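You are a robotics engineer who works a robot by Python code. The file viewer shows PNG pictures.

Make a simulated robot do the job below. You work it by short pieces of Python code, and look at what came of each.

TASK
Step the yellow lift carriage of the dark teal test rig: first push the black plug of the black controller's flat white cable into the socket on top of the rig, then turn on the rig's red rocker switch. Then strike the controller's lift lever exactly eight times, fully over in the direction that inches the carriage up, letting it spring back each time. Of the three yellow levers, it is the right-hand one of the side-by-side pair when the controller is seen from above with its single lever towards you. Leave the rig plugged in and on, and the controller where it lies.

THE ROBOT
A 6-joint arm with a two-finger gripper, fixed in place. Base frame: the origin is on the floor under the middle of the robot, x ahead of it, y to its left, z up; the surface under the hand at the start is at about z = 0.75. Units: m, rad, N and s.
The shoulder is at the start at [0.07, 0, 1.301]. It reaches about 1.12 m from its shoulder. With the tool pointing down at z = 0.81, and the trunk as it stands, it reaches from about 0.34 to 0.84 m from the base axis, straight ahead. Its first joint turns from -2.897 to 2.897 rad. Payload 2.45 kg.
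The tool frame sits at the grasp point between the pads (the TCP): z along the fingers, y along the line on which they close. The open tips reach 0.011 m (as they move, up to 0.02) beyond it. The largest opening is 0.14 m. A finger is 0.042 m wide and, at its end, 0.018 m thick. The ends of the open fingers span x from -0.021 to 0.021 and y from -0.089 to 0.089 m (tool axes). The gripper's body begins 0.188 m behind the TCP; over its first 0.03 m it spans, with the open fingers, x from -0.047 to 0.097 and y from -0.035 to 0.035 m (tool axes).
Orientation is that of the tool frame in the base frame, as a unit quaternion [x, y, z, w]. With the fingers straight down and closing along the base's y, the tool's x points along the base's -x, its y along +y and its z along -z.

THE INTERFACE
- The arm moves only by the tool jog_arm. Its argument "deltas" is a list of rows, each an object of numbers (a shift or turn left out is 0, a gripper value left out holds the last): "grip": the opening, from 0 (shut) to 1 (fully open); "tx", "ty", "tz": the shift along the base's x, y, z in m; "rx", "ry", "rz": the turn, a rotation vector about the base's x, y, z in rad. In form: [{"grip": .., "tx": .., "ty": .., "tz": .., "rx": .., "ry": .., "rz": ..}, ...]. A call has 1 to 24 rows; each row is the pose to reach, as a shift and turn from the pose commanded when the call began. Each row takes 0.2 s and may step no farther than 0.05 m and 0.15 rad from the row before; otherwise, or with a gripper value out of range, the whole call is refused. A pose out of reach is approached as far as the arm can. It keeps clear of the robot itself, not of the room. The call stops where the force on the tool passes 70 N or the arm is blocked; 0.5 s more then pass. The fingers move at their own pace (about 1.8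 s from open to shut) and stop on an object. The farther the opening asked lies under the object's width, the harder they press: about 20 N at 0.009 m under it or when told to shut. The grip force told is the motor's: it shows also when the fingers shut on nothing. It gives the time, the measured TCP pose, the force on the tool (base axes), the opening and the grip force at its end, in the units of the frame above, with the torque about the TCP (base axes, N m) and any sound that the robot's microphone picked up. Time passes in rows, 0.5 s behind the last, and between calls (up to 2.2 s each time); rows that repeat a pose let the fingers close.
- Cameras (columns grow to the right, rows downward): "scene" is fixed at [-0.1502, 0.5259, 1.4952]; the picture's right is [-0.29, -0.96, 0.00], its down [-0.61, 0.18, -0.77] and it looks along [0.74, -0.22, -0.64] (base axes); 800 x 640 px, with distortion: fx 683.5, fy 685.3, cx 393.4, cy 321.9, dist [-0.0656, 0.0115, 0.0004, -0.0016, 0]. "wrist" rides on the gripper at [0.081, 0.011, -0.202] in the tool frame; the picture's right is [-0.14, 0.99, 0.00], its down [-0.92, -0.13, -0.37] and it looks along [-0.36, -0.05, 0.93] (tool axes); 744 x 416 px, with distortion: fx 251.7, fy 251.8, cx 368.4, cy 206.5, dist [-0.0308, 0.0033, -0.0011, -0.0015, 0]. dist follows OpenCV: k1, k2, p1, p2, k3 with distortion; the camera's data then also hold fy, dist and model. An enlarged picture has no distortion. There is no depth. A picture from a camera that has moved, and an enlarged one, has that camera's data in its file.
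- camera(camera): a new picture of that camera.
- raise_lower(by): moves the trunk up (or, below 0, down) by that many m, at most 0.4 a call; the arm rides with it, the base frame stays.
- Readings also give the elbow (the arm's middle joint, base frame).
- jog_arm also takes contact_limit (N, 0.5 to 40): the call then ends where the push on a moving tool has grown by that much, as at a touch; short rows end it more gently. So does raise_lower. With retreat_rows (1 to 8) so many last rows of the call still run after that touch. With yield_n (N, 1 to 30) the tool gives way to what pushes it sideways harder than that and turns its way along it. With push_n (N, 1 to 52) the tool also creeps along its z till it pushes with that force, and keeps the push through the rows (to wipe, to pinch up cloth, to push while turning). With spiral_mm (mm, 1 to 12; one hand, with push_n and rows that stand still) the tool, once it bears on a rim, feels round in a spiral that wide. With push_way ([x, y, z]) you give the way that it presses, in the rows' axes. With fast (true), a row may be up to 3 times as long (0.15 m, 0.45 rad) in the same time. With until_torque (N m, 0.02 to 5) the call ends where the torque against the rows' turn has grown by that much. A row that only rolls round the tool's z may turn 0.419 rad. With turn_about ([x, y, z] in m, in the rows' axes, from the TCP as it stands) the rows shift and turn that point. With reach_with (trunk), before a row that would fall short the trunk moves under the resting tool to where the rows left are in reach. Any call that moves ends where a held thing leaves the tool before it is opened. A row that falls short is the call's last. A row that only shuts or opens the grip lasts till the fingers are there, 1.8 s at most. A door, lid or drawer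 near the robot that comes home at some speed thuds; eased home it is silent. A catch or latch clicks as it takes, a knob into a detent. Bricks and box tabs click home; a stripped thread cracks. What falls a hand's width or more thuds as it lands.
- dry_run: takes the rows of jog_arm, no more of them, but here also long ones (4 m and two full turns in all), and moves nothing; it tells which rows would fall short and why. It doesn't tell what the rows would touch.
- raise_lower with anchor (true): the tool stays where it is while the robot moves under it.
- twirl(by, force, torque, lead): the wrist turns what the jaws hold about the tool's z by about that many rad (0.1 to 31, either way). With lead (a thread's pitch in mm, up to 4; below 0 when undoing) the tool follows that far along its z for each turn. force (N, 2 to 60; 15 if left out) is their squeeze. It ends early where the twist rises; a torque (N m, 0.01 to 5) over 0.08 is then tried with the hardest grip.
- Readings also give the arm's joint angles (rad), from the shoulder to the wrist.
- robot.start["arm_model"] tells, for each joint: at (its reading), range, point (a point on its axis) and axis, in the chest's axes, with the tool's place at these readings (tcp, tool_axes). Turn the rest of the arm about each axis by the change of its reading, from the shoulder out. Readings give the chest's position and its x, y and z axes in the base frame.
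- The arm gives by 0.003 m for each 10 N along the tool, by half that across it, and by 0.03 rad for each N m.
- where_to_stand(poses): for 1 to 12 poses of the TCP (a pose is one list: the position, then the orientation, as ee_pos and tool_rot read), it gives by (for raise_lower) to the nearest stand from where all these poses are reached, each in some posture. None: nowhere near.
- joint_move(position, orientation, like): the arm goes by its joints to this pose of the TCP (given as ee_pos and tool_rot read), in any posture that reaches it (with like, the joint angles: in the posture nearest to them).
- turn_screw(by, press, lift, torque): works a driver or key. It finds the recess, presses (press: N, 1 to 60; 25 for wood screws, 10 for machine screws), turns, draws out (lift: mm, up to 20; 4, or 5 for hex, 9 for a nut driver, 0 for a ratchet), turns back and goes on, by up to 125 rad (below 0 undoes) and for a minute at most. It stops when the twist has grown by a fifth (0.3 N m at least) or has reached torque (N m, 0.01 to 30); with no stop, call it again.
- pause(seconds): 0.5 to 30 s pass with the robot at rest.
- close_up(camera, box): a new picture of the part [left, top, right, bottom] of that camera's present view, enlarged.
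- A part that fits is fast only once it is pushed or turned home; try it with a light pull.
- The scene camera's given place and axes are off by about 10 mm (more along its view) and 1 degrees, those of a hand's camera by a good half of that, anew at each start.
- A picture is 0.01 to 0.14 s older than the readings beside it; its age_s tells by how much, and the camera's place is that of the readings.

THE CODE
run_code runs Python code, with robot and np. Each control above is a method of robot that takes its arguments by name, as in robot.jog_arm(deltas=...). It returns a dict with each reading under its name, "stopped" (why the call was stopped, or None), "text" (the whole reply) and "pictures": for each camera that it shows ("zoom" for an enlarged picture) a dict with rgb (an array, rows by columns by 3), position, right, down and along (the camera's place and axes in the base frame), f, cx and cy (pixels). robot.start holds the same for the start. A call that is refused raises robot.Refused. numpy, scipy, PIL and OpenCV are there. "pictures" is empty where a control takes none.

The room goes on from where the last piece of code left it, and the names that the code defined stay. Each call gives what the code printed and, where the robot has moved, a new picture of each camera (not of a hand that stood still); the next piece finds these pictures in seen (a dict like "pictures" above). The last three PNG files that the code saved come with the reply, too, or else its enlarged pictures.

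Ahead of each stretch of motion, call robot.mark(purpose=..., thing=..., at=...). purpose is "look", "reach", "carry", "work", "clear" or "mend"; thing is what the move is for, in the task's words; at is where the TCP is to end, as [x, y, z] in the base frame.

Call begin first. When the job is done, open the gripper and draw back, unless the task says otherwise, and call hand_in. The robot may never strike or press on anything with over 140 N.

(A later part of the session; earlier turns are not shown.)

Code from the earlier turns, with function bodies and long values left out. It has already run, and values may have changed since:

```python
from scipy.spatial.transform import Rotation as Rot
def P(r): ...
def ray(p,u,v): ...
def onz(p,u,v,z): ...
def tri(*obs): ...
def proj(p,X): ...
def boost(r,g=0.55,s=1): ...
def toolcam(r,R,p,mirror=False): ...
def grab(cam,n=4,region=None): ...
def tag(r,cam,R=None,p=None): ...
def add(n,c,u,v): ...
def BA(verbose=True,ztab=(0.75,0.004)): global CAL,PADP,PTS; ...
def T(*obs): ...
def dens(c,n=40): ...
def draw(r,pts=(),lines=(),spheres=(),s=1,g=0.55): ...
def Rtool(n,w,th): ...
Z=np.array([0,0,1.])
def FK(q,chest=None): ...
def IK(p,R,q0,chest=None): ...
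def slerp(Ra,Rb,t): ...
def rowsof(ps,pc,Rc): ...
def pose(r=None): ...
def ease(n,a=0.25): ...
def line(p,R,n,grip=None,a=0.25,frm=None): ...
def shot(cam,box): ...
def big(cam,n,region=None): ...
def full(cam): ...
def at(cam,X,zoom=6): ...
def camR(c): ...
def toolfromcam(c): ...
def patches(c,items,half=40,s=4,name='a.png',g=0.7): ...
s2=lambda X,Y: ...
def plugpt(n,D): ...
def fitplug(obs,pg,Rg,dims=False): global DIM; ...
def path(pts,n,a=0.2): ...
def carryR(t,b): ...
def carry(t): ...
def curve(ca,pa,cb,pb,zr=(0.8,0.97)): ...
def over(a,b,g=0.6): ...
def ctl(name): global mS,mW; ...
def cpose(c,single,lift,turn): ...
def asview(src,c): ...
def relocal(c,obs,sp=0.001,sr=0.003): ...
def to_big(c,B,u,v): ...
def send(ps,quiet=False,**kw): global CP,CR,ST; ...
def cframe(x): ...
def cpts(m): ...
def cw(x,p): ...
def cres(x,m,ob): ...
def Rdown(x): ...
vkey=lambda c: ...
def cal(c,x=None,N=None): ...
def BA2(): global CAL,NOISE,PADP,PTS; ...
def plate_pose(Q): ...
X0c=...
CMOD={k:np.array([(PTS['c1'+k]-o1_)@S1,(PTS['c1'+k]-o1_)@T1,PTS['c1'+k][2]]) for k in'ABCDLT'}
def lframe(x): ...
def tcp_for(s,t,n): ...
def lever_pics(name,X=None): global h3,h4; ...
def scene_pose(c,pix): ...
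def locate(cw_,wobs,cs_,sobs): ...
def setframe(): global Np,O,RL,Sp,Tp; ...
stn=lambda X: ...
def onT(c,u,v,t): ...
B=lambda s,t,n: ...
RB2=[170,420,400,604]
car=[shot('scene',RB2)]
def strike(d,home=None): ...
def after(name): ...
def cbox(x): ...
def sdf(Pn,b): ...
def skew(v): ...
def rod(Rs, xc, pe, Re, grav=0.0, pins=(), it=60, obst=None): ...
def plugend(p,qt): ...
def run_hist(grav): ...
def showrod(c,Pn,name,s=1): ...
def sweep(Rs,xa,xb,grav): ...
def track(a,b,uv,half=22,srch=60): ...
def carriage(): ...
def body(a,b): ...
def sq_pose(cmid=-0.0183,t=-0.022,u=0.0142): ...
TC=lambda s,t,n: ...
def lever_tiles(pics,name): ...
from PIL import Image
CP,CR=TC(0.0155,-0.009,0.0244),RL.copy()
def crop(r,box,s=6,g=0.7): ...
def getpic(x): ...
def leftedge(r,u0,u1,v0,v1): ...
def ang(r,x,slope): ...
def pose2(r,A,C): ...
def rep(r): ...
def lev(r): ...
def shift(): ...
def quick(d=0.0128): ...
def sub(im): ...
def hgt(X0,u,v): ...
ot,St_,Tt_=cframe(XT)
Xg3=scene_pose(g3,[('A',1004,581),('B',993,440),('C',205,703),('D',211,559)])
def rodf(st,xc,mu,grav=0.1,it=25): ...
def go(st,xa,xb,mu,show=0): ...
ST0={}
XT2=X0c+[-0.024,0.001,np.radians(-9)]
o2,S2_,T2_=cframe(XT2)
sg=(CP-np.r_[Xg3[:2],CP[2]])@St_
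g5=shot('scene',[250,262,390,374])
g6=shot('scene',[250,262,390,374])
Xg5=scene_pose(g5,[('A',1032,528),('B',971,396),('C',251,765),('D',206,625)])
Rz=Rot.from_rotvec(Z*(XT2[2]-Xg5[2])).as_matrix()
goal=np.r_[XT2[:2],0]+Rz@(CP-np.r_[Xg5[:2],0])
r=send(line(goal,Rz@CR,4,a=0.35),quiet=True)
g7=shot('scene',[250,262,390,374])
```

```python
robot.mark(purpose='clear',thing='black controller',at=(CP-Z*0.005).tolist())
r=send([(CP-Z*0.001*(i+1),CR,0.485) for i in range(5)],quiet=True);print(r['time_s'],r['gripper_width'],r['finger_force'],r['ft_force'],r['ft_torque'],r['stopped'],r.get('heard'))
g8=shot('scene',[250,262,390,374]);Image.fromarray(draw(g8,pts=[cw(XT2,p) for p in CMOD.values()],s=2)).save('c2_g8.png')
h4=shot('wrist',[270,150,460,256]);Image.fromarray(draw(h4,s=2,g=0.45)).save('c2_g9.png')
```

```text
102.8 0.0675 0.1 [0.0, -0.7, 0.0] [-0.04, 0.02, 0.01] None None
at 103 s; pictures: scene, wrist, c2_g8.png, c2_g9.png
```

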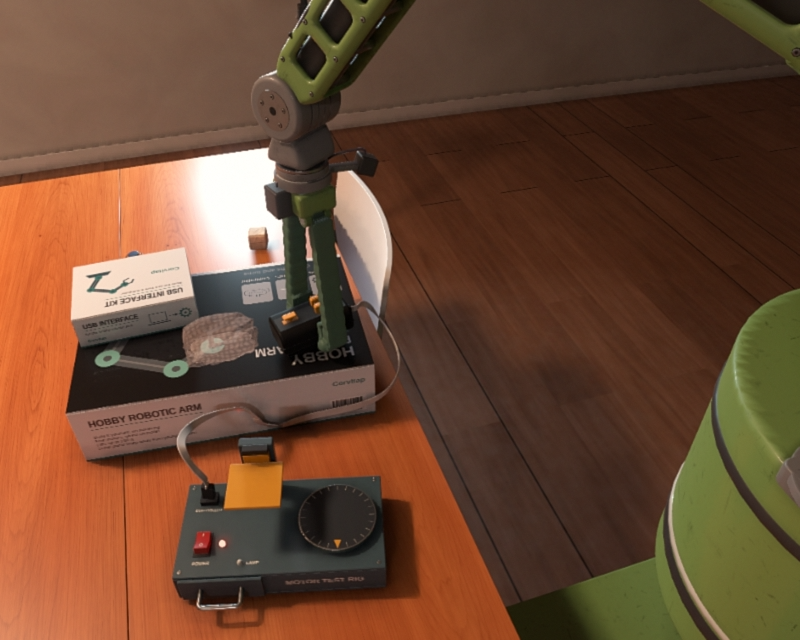

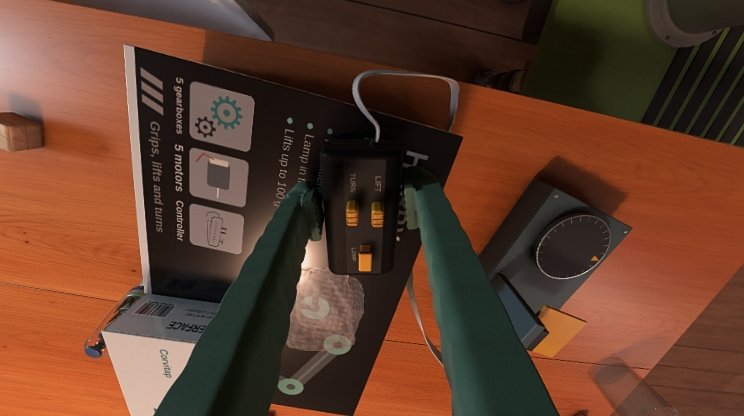

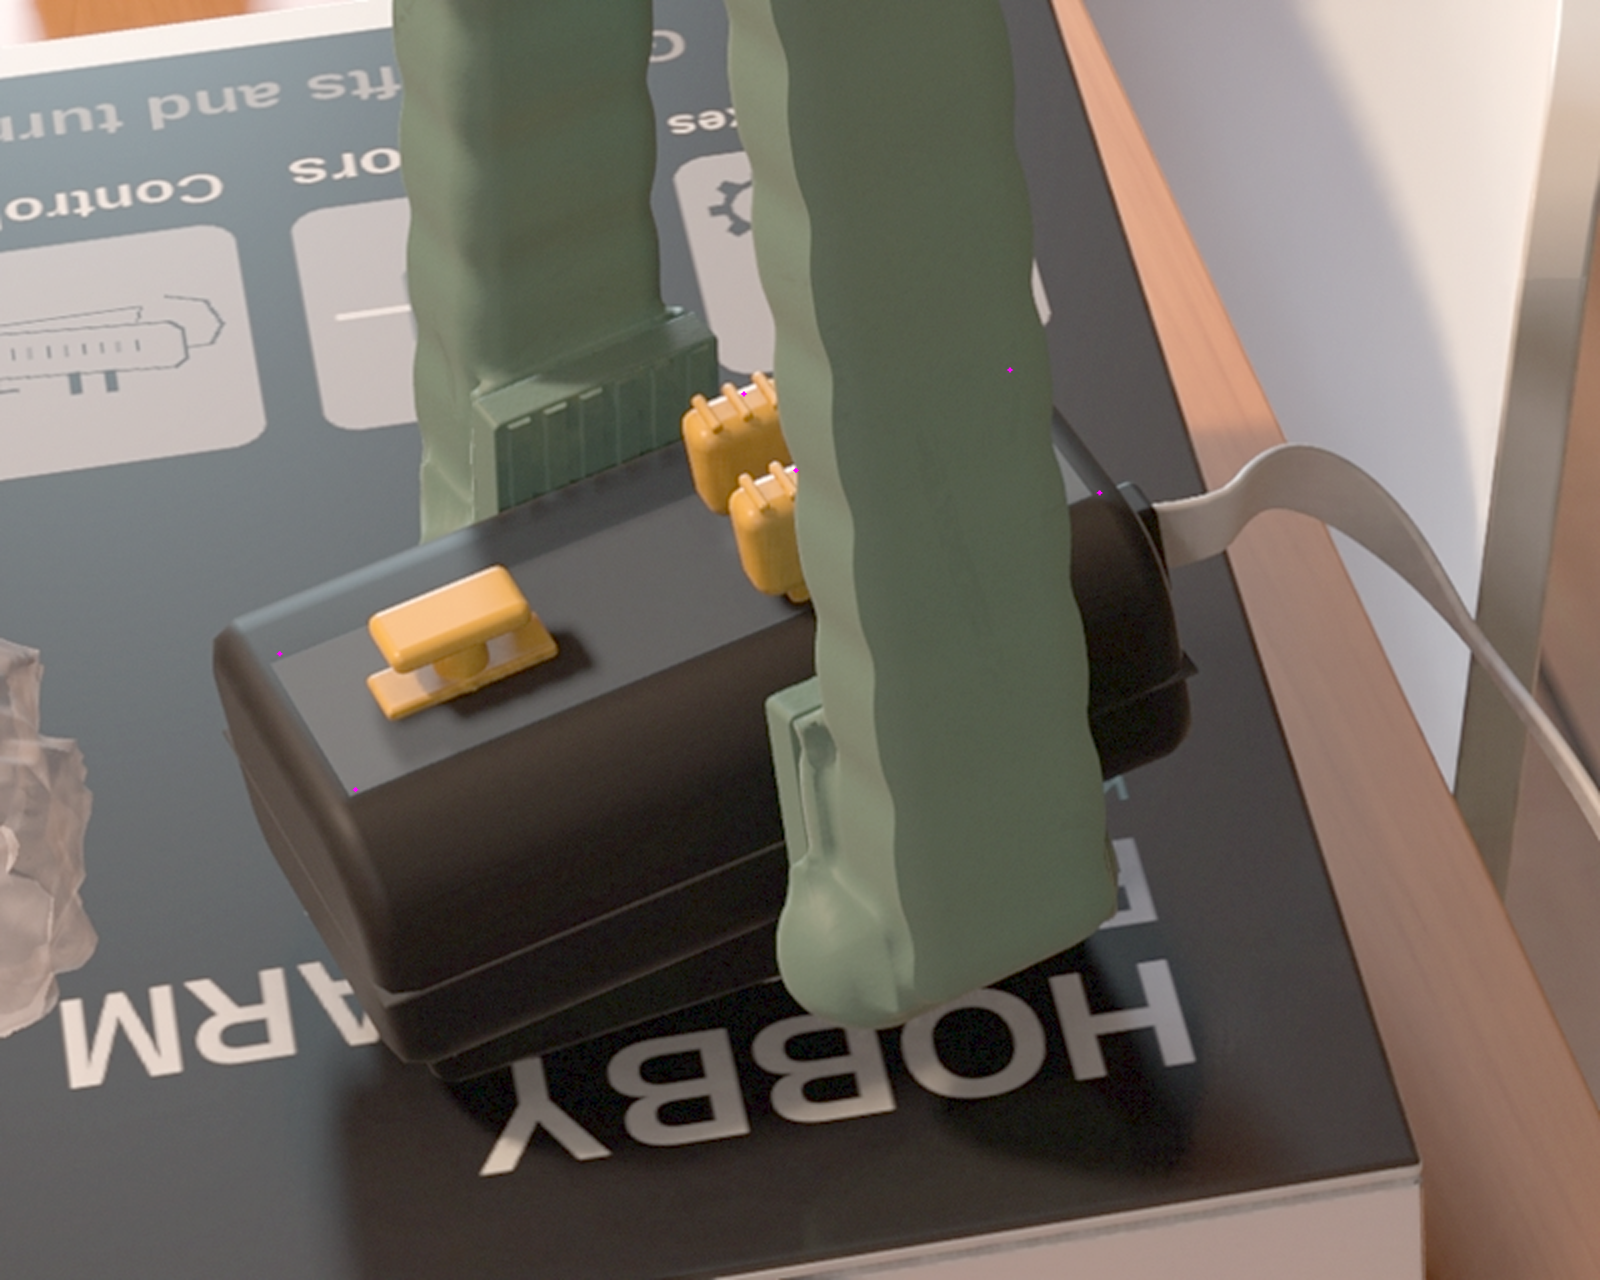

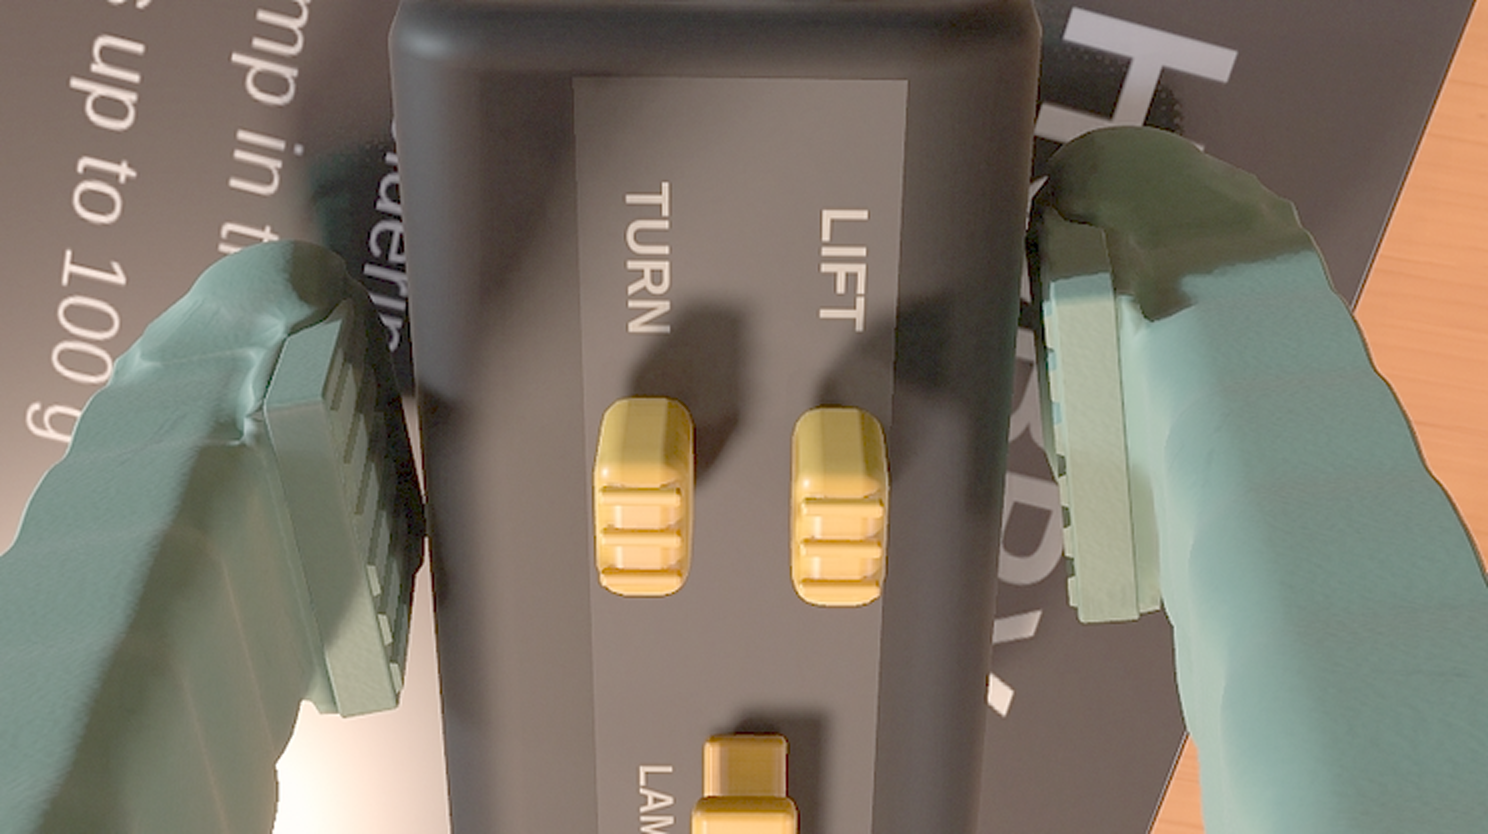

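```python
top_=CP+Z*0.19+[-0.02,-0.04,0]
robot.mark(purpose='clear',thing='black controller',at=top_.tolist())
r=send([(CP,CR,0.66)],quiet=True)
g9=shot('scene',[250,262,390,374]);d1=track(g8,g9,(228,320),35)[0];d2=track(g8,g9,(580,270),25)[0];print(r['gripper_width'],d1,d2)
if np.abs(np.r_[d1,d2]).max()<8:
    pts,ts=path([CP,CP+Z*0.04,CP+Z*0.08+[0,-0.001,0],top_],10,0.3)
    ps=[(p,CR,0.66 if t<0.4 else 1.0) for p,t in zip(pts,ts)]
    d=robot.dry_run(deltas=rowsof(ps,CP,CR))['text'];print(d)
    if 'every row' in d: r=send(ps)
g10=shot('scene',[250,262,390,374]);Image.fromarray(draw(g10,pts=[cw(X0c,p) for p in CMOD.values()],s=2)).save('c2_g10.png')
```

```text
0.0926 [0.1962 0.0984] [ 0.1232 -0.05  ]
every row is in reach
time_s: 106.5
ee_pos: [0.5766, 0.3527, 1.072]
tool_rot: [0.81, -0.586, 0.004, -0.001]
ft_force: [-0.3, 0.2, -0.4]
ft_torque: [-0.02, 0.02, 0.0]
gripper_width: 0.1397
finger_force: 0.0
joint angles: [-0.611, 0.675, 0.0, 1.571, -0.007, 0.892, -1.274]
elbow: [0.308, 0.17, 1.6009]
joints allow a turn about the tool's z of: [4.189, -1.745]
trunk travel left (down, up): [-0.111, 0.119]
chest position: [0.0398, -0.0001, 1.3012]
chest axes: [[1.0, 0.0, 0.0], [0.0, 1.0, 0.0001], [0.0, -0.0001, 1.0]]
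stopped: None | err [-0.0013 -0.0011  0.    ] [-0.0031 -0.0077  0.0008]
at 107 s; pictures: scene, wrist, c2_g10.png
```

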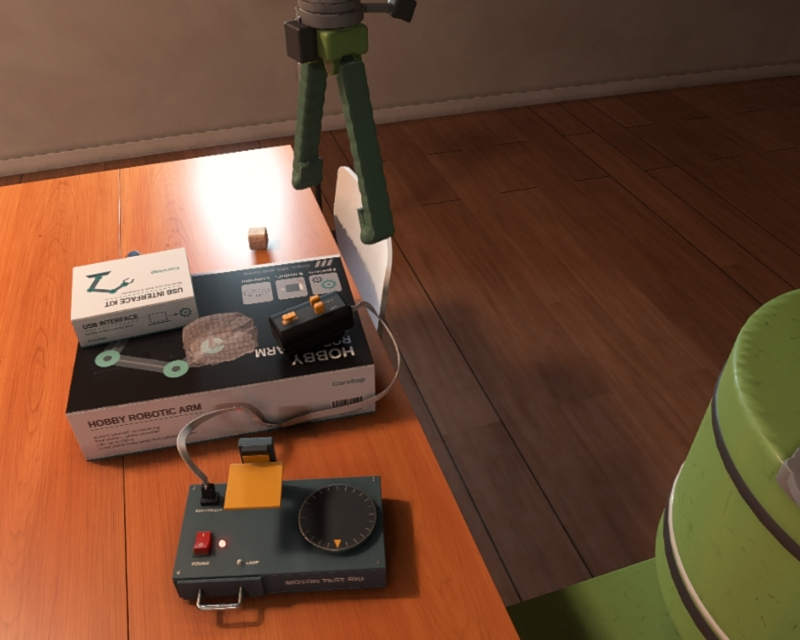

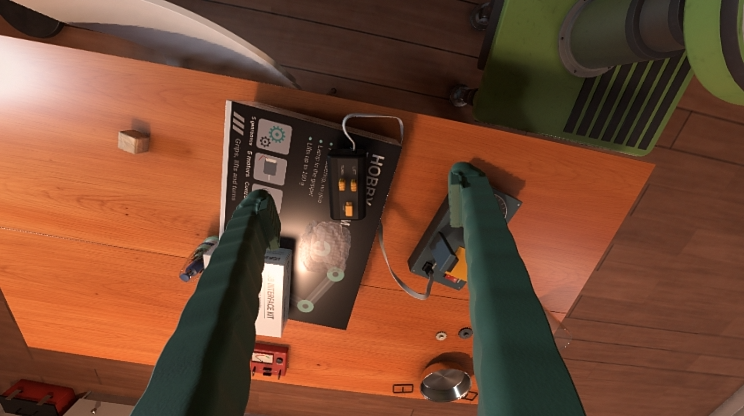

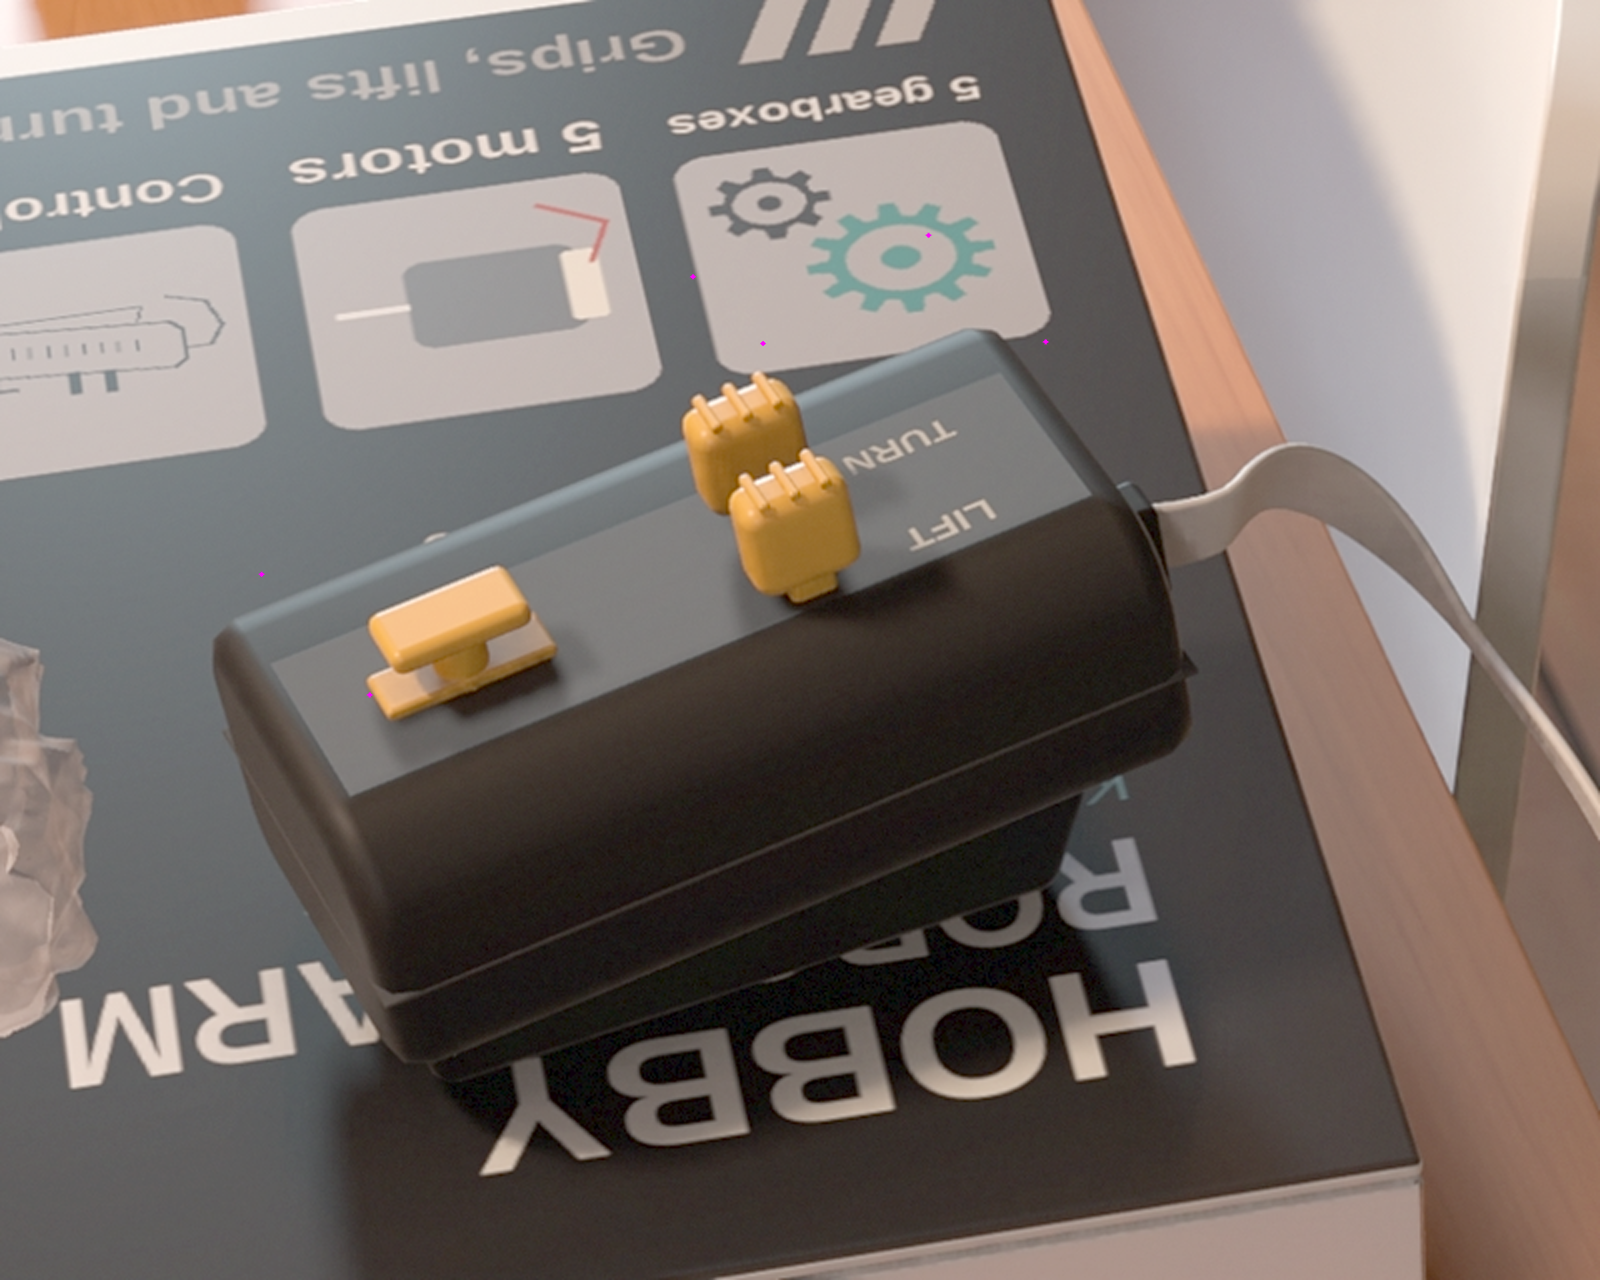

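```python
Xf=scene_pose(g10,[('A',1094,494),('B',1004,373),('C',351,795),('D',271,661)])
g11=shot('scene',[250,262,390,374]);print('creep',track(g9,g11,(228,320),35)[0],track(g9,g11,(580,270),25)[0],'carriage',carriage()[0])
c=shot('scene',RB2);Image.fromarray(np.hstack([boost(c,0.7),over(car[0],c)])).save('c2_f1.png')
a=robot.camera(camera='scene')['pictures']['scene']['rgb'];Image.fromarray(np.hstack([robot.start['pictures']['scene']['rgb'],a])).save('c2_f2.png')
```

```text
pose [0.5929 0.4017] -80.66122675710352 vs start [-0.0247  0.0018] -8.555909577481108 res 0.0003123193006308034
creep [-0.2952 -0.1073] [0.1102 0.0822] carriage 60.512715640834216
at 107 s; pictures: c2_f1.png, c2_f2.png
```

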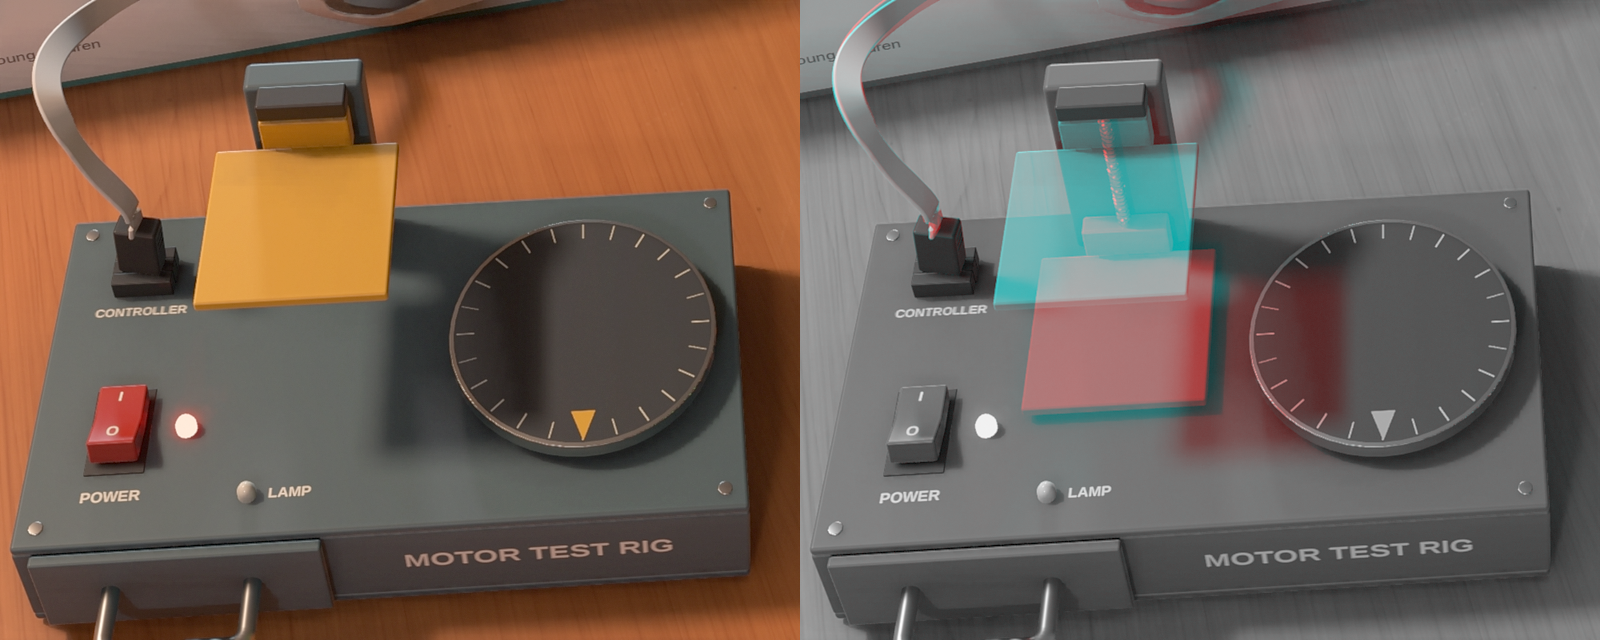

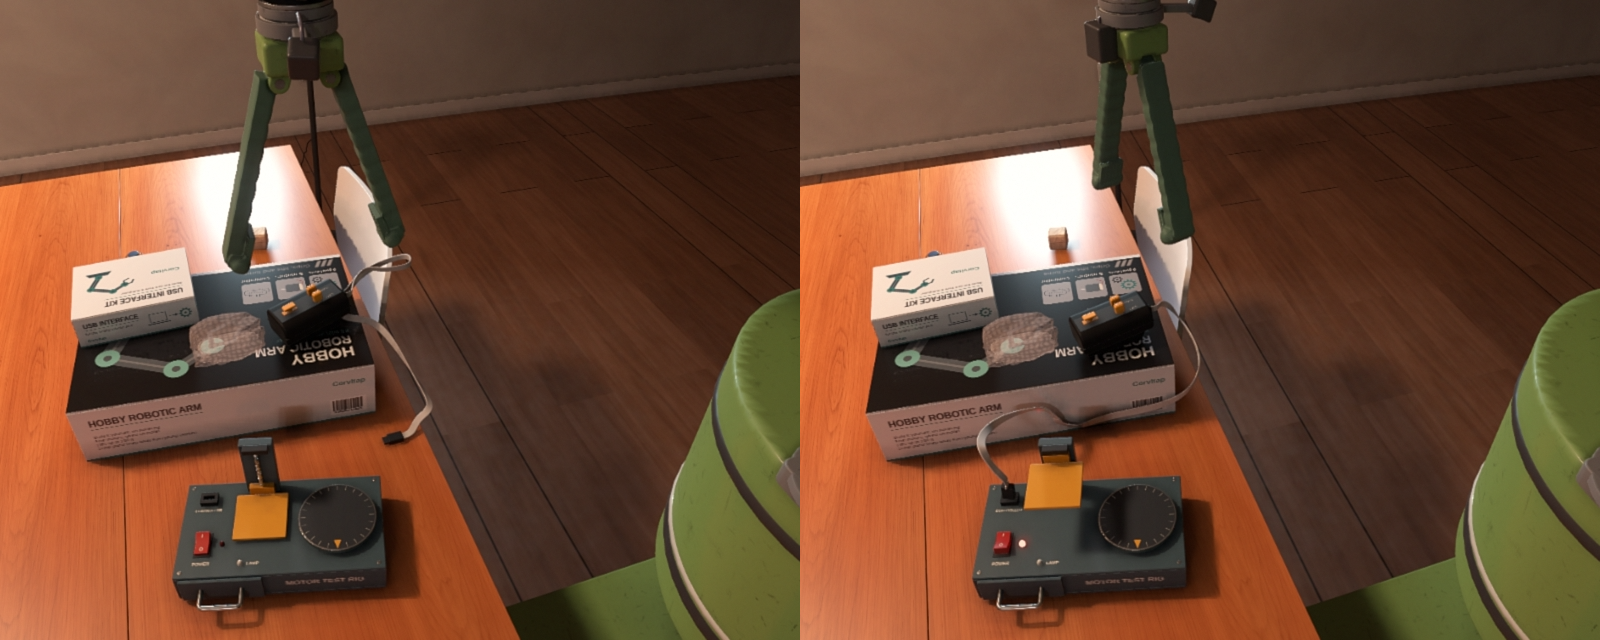

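Request:
hand_in()

```text
Handed in.
```

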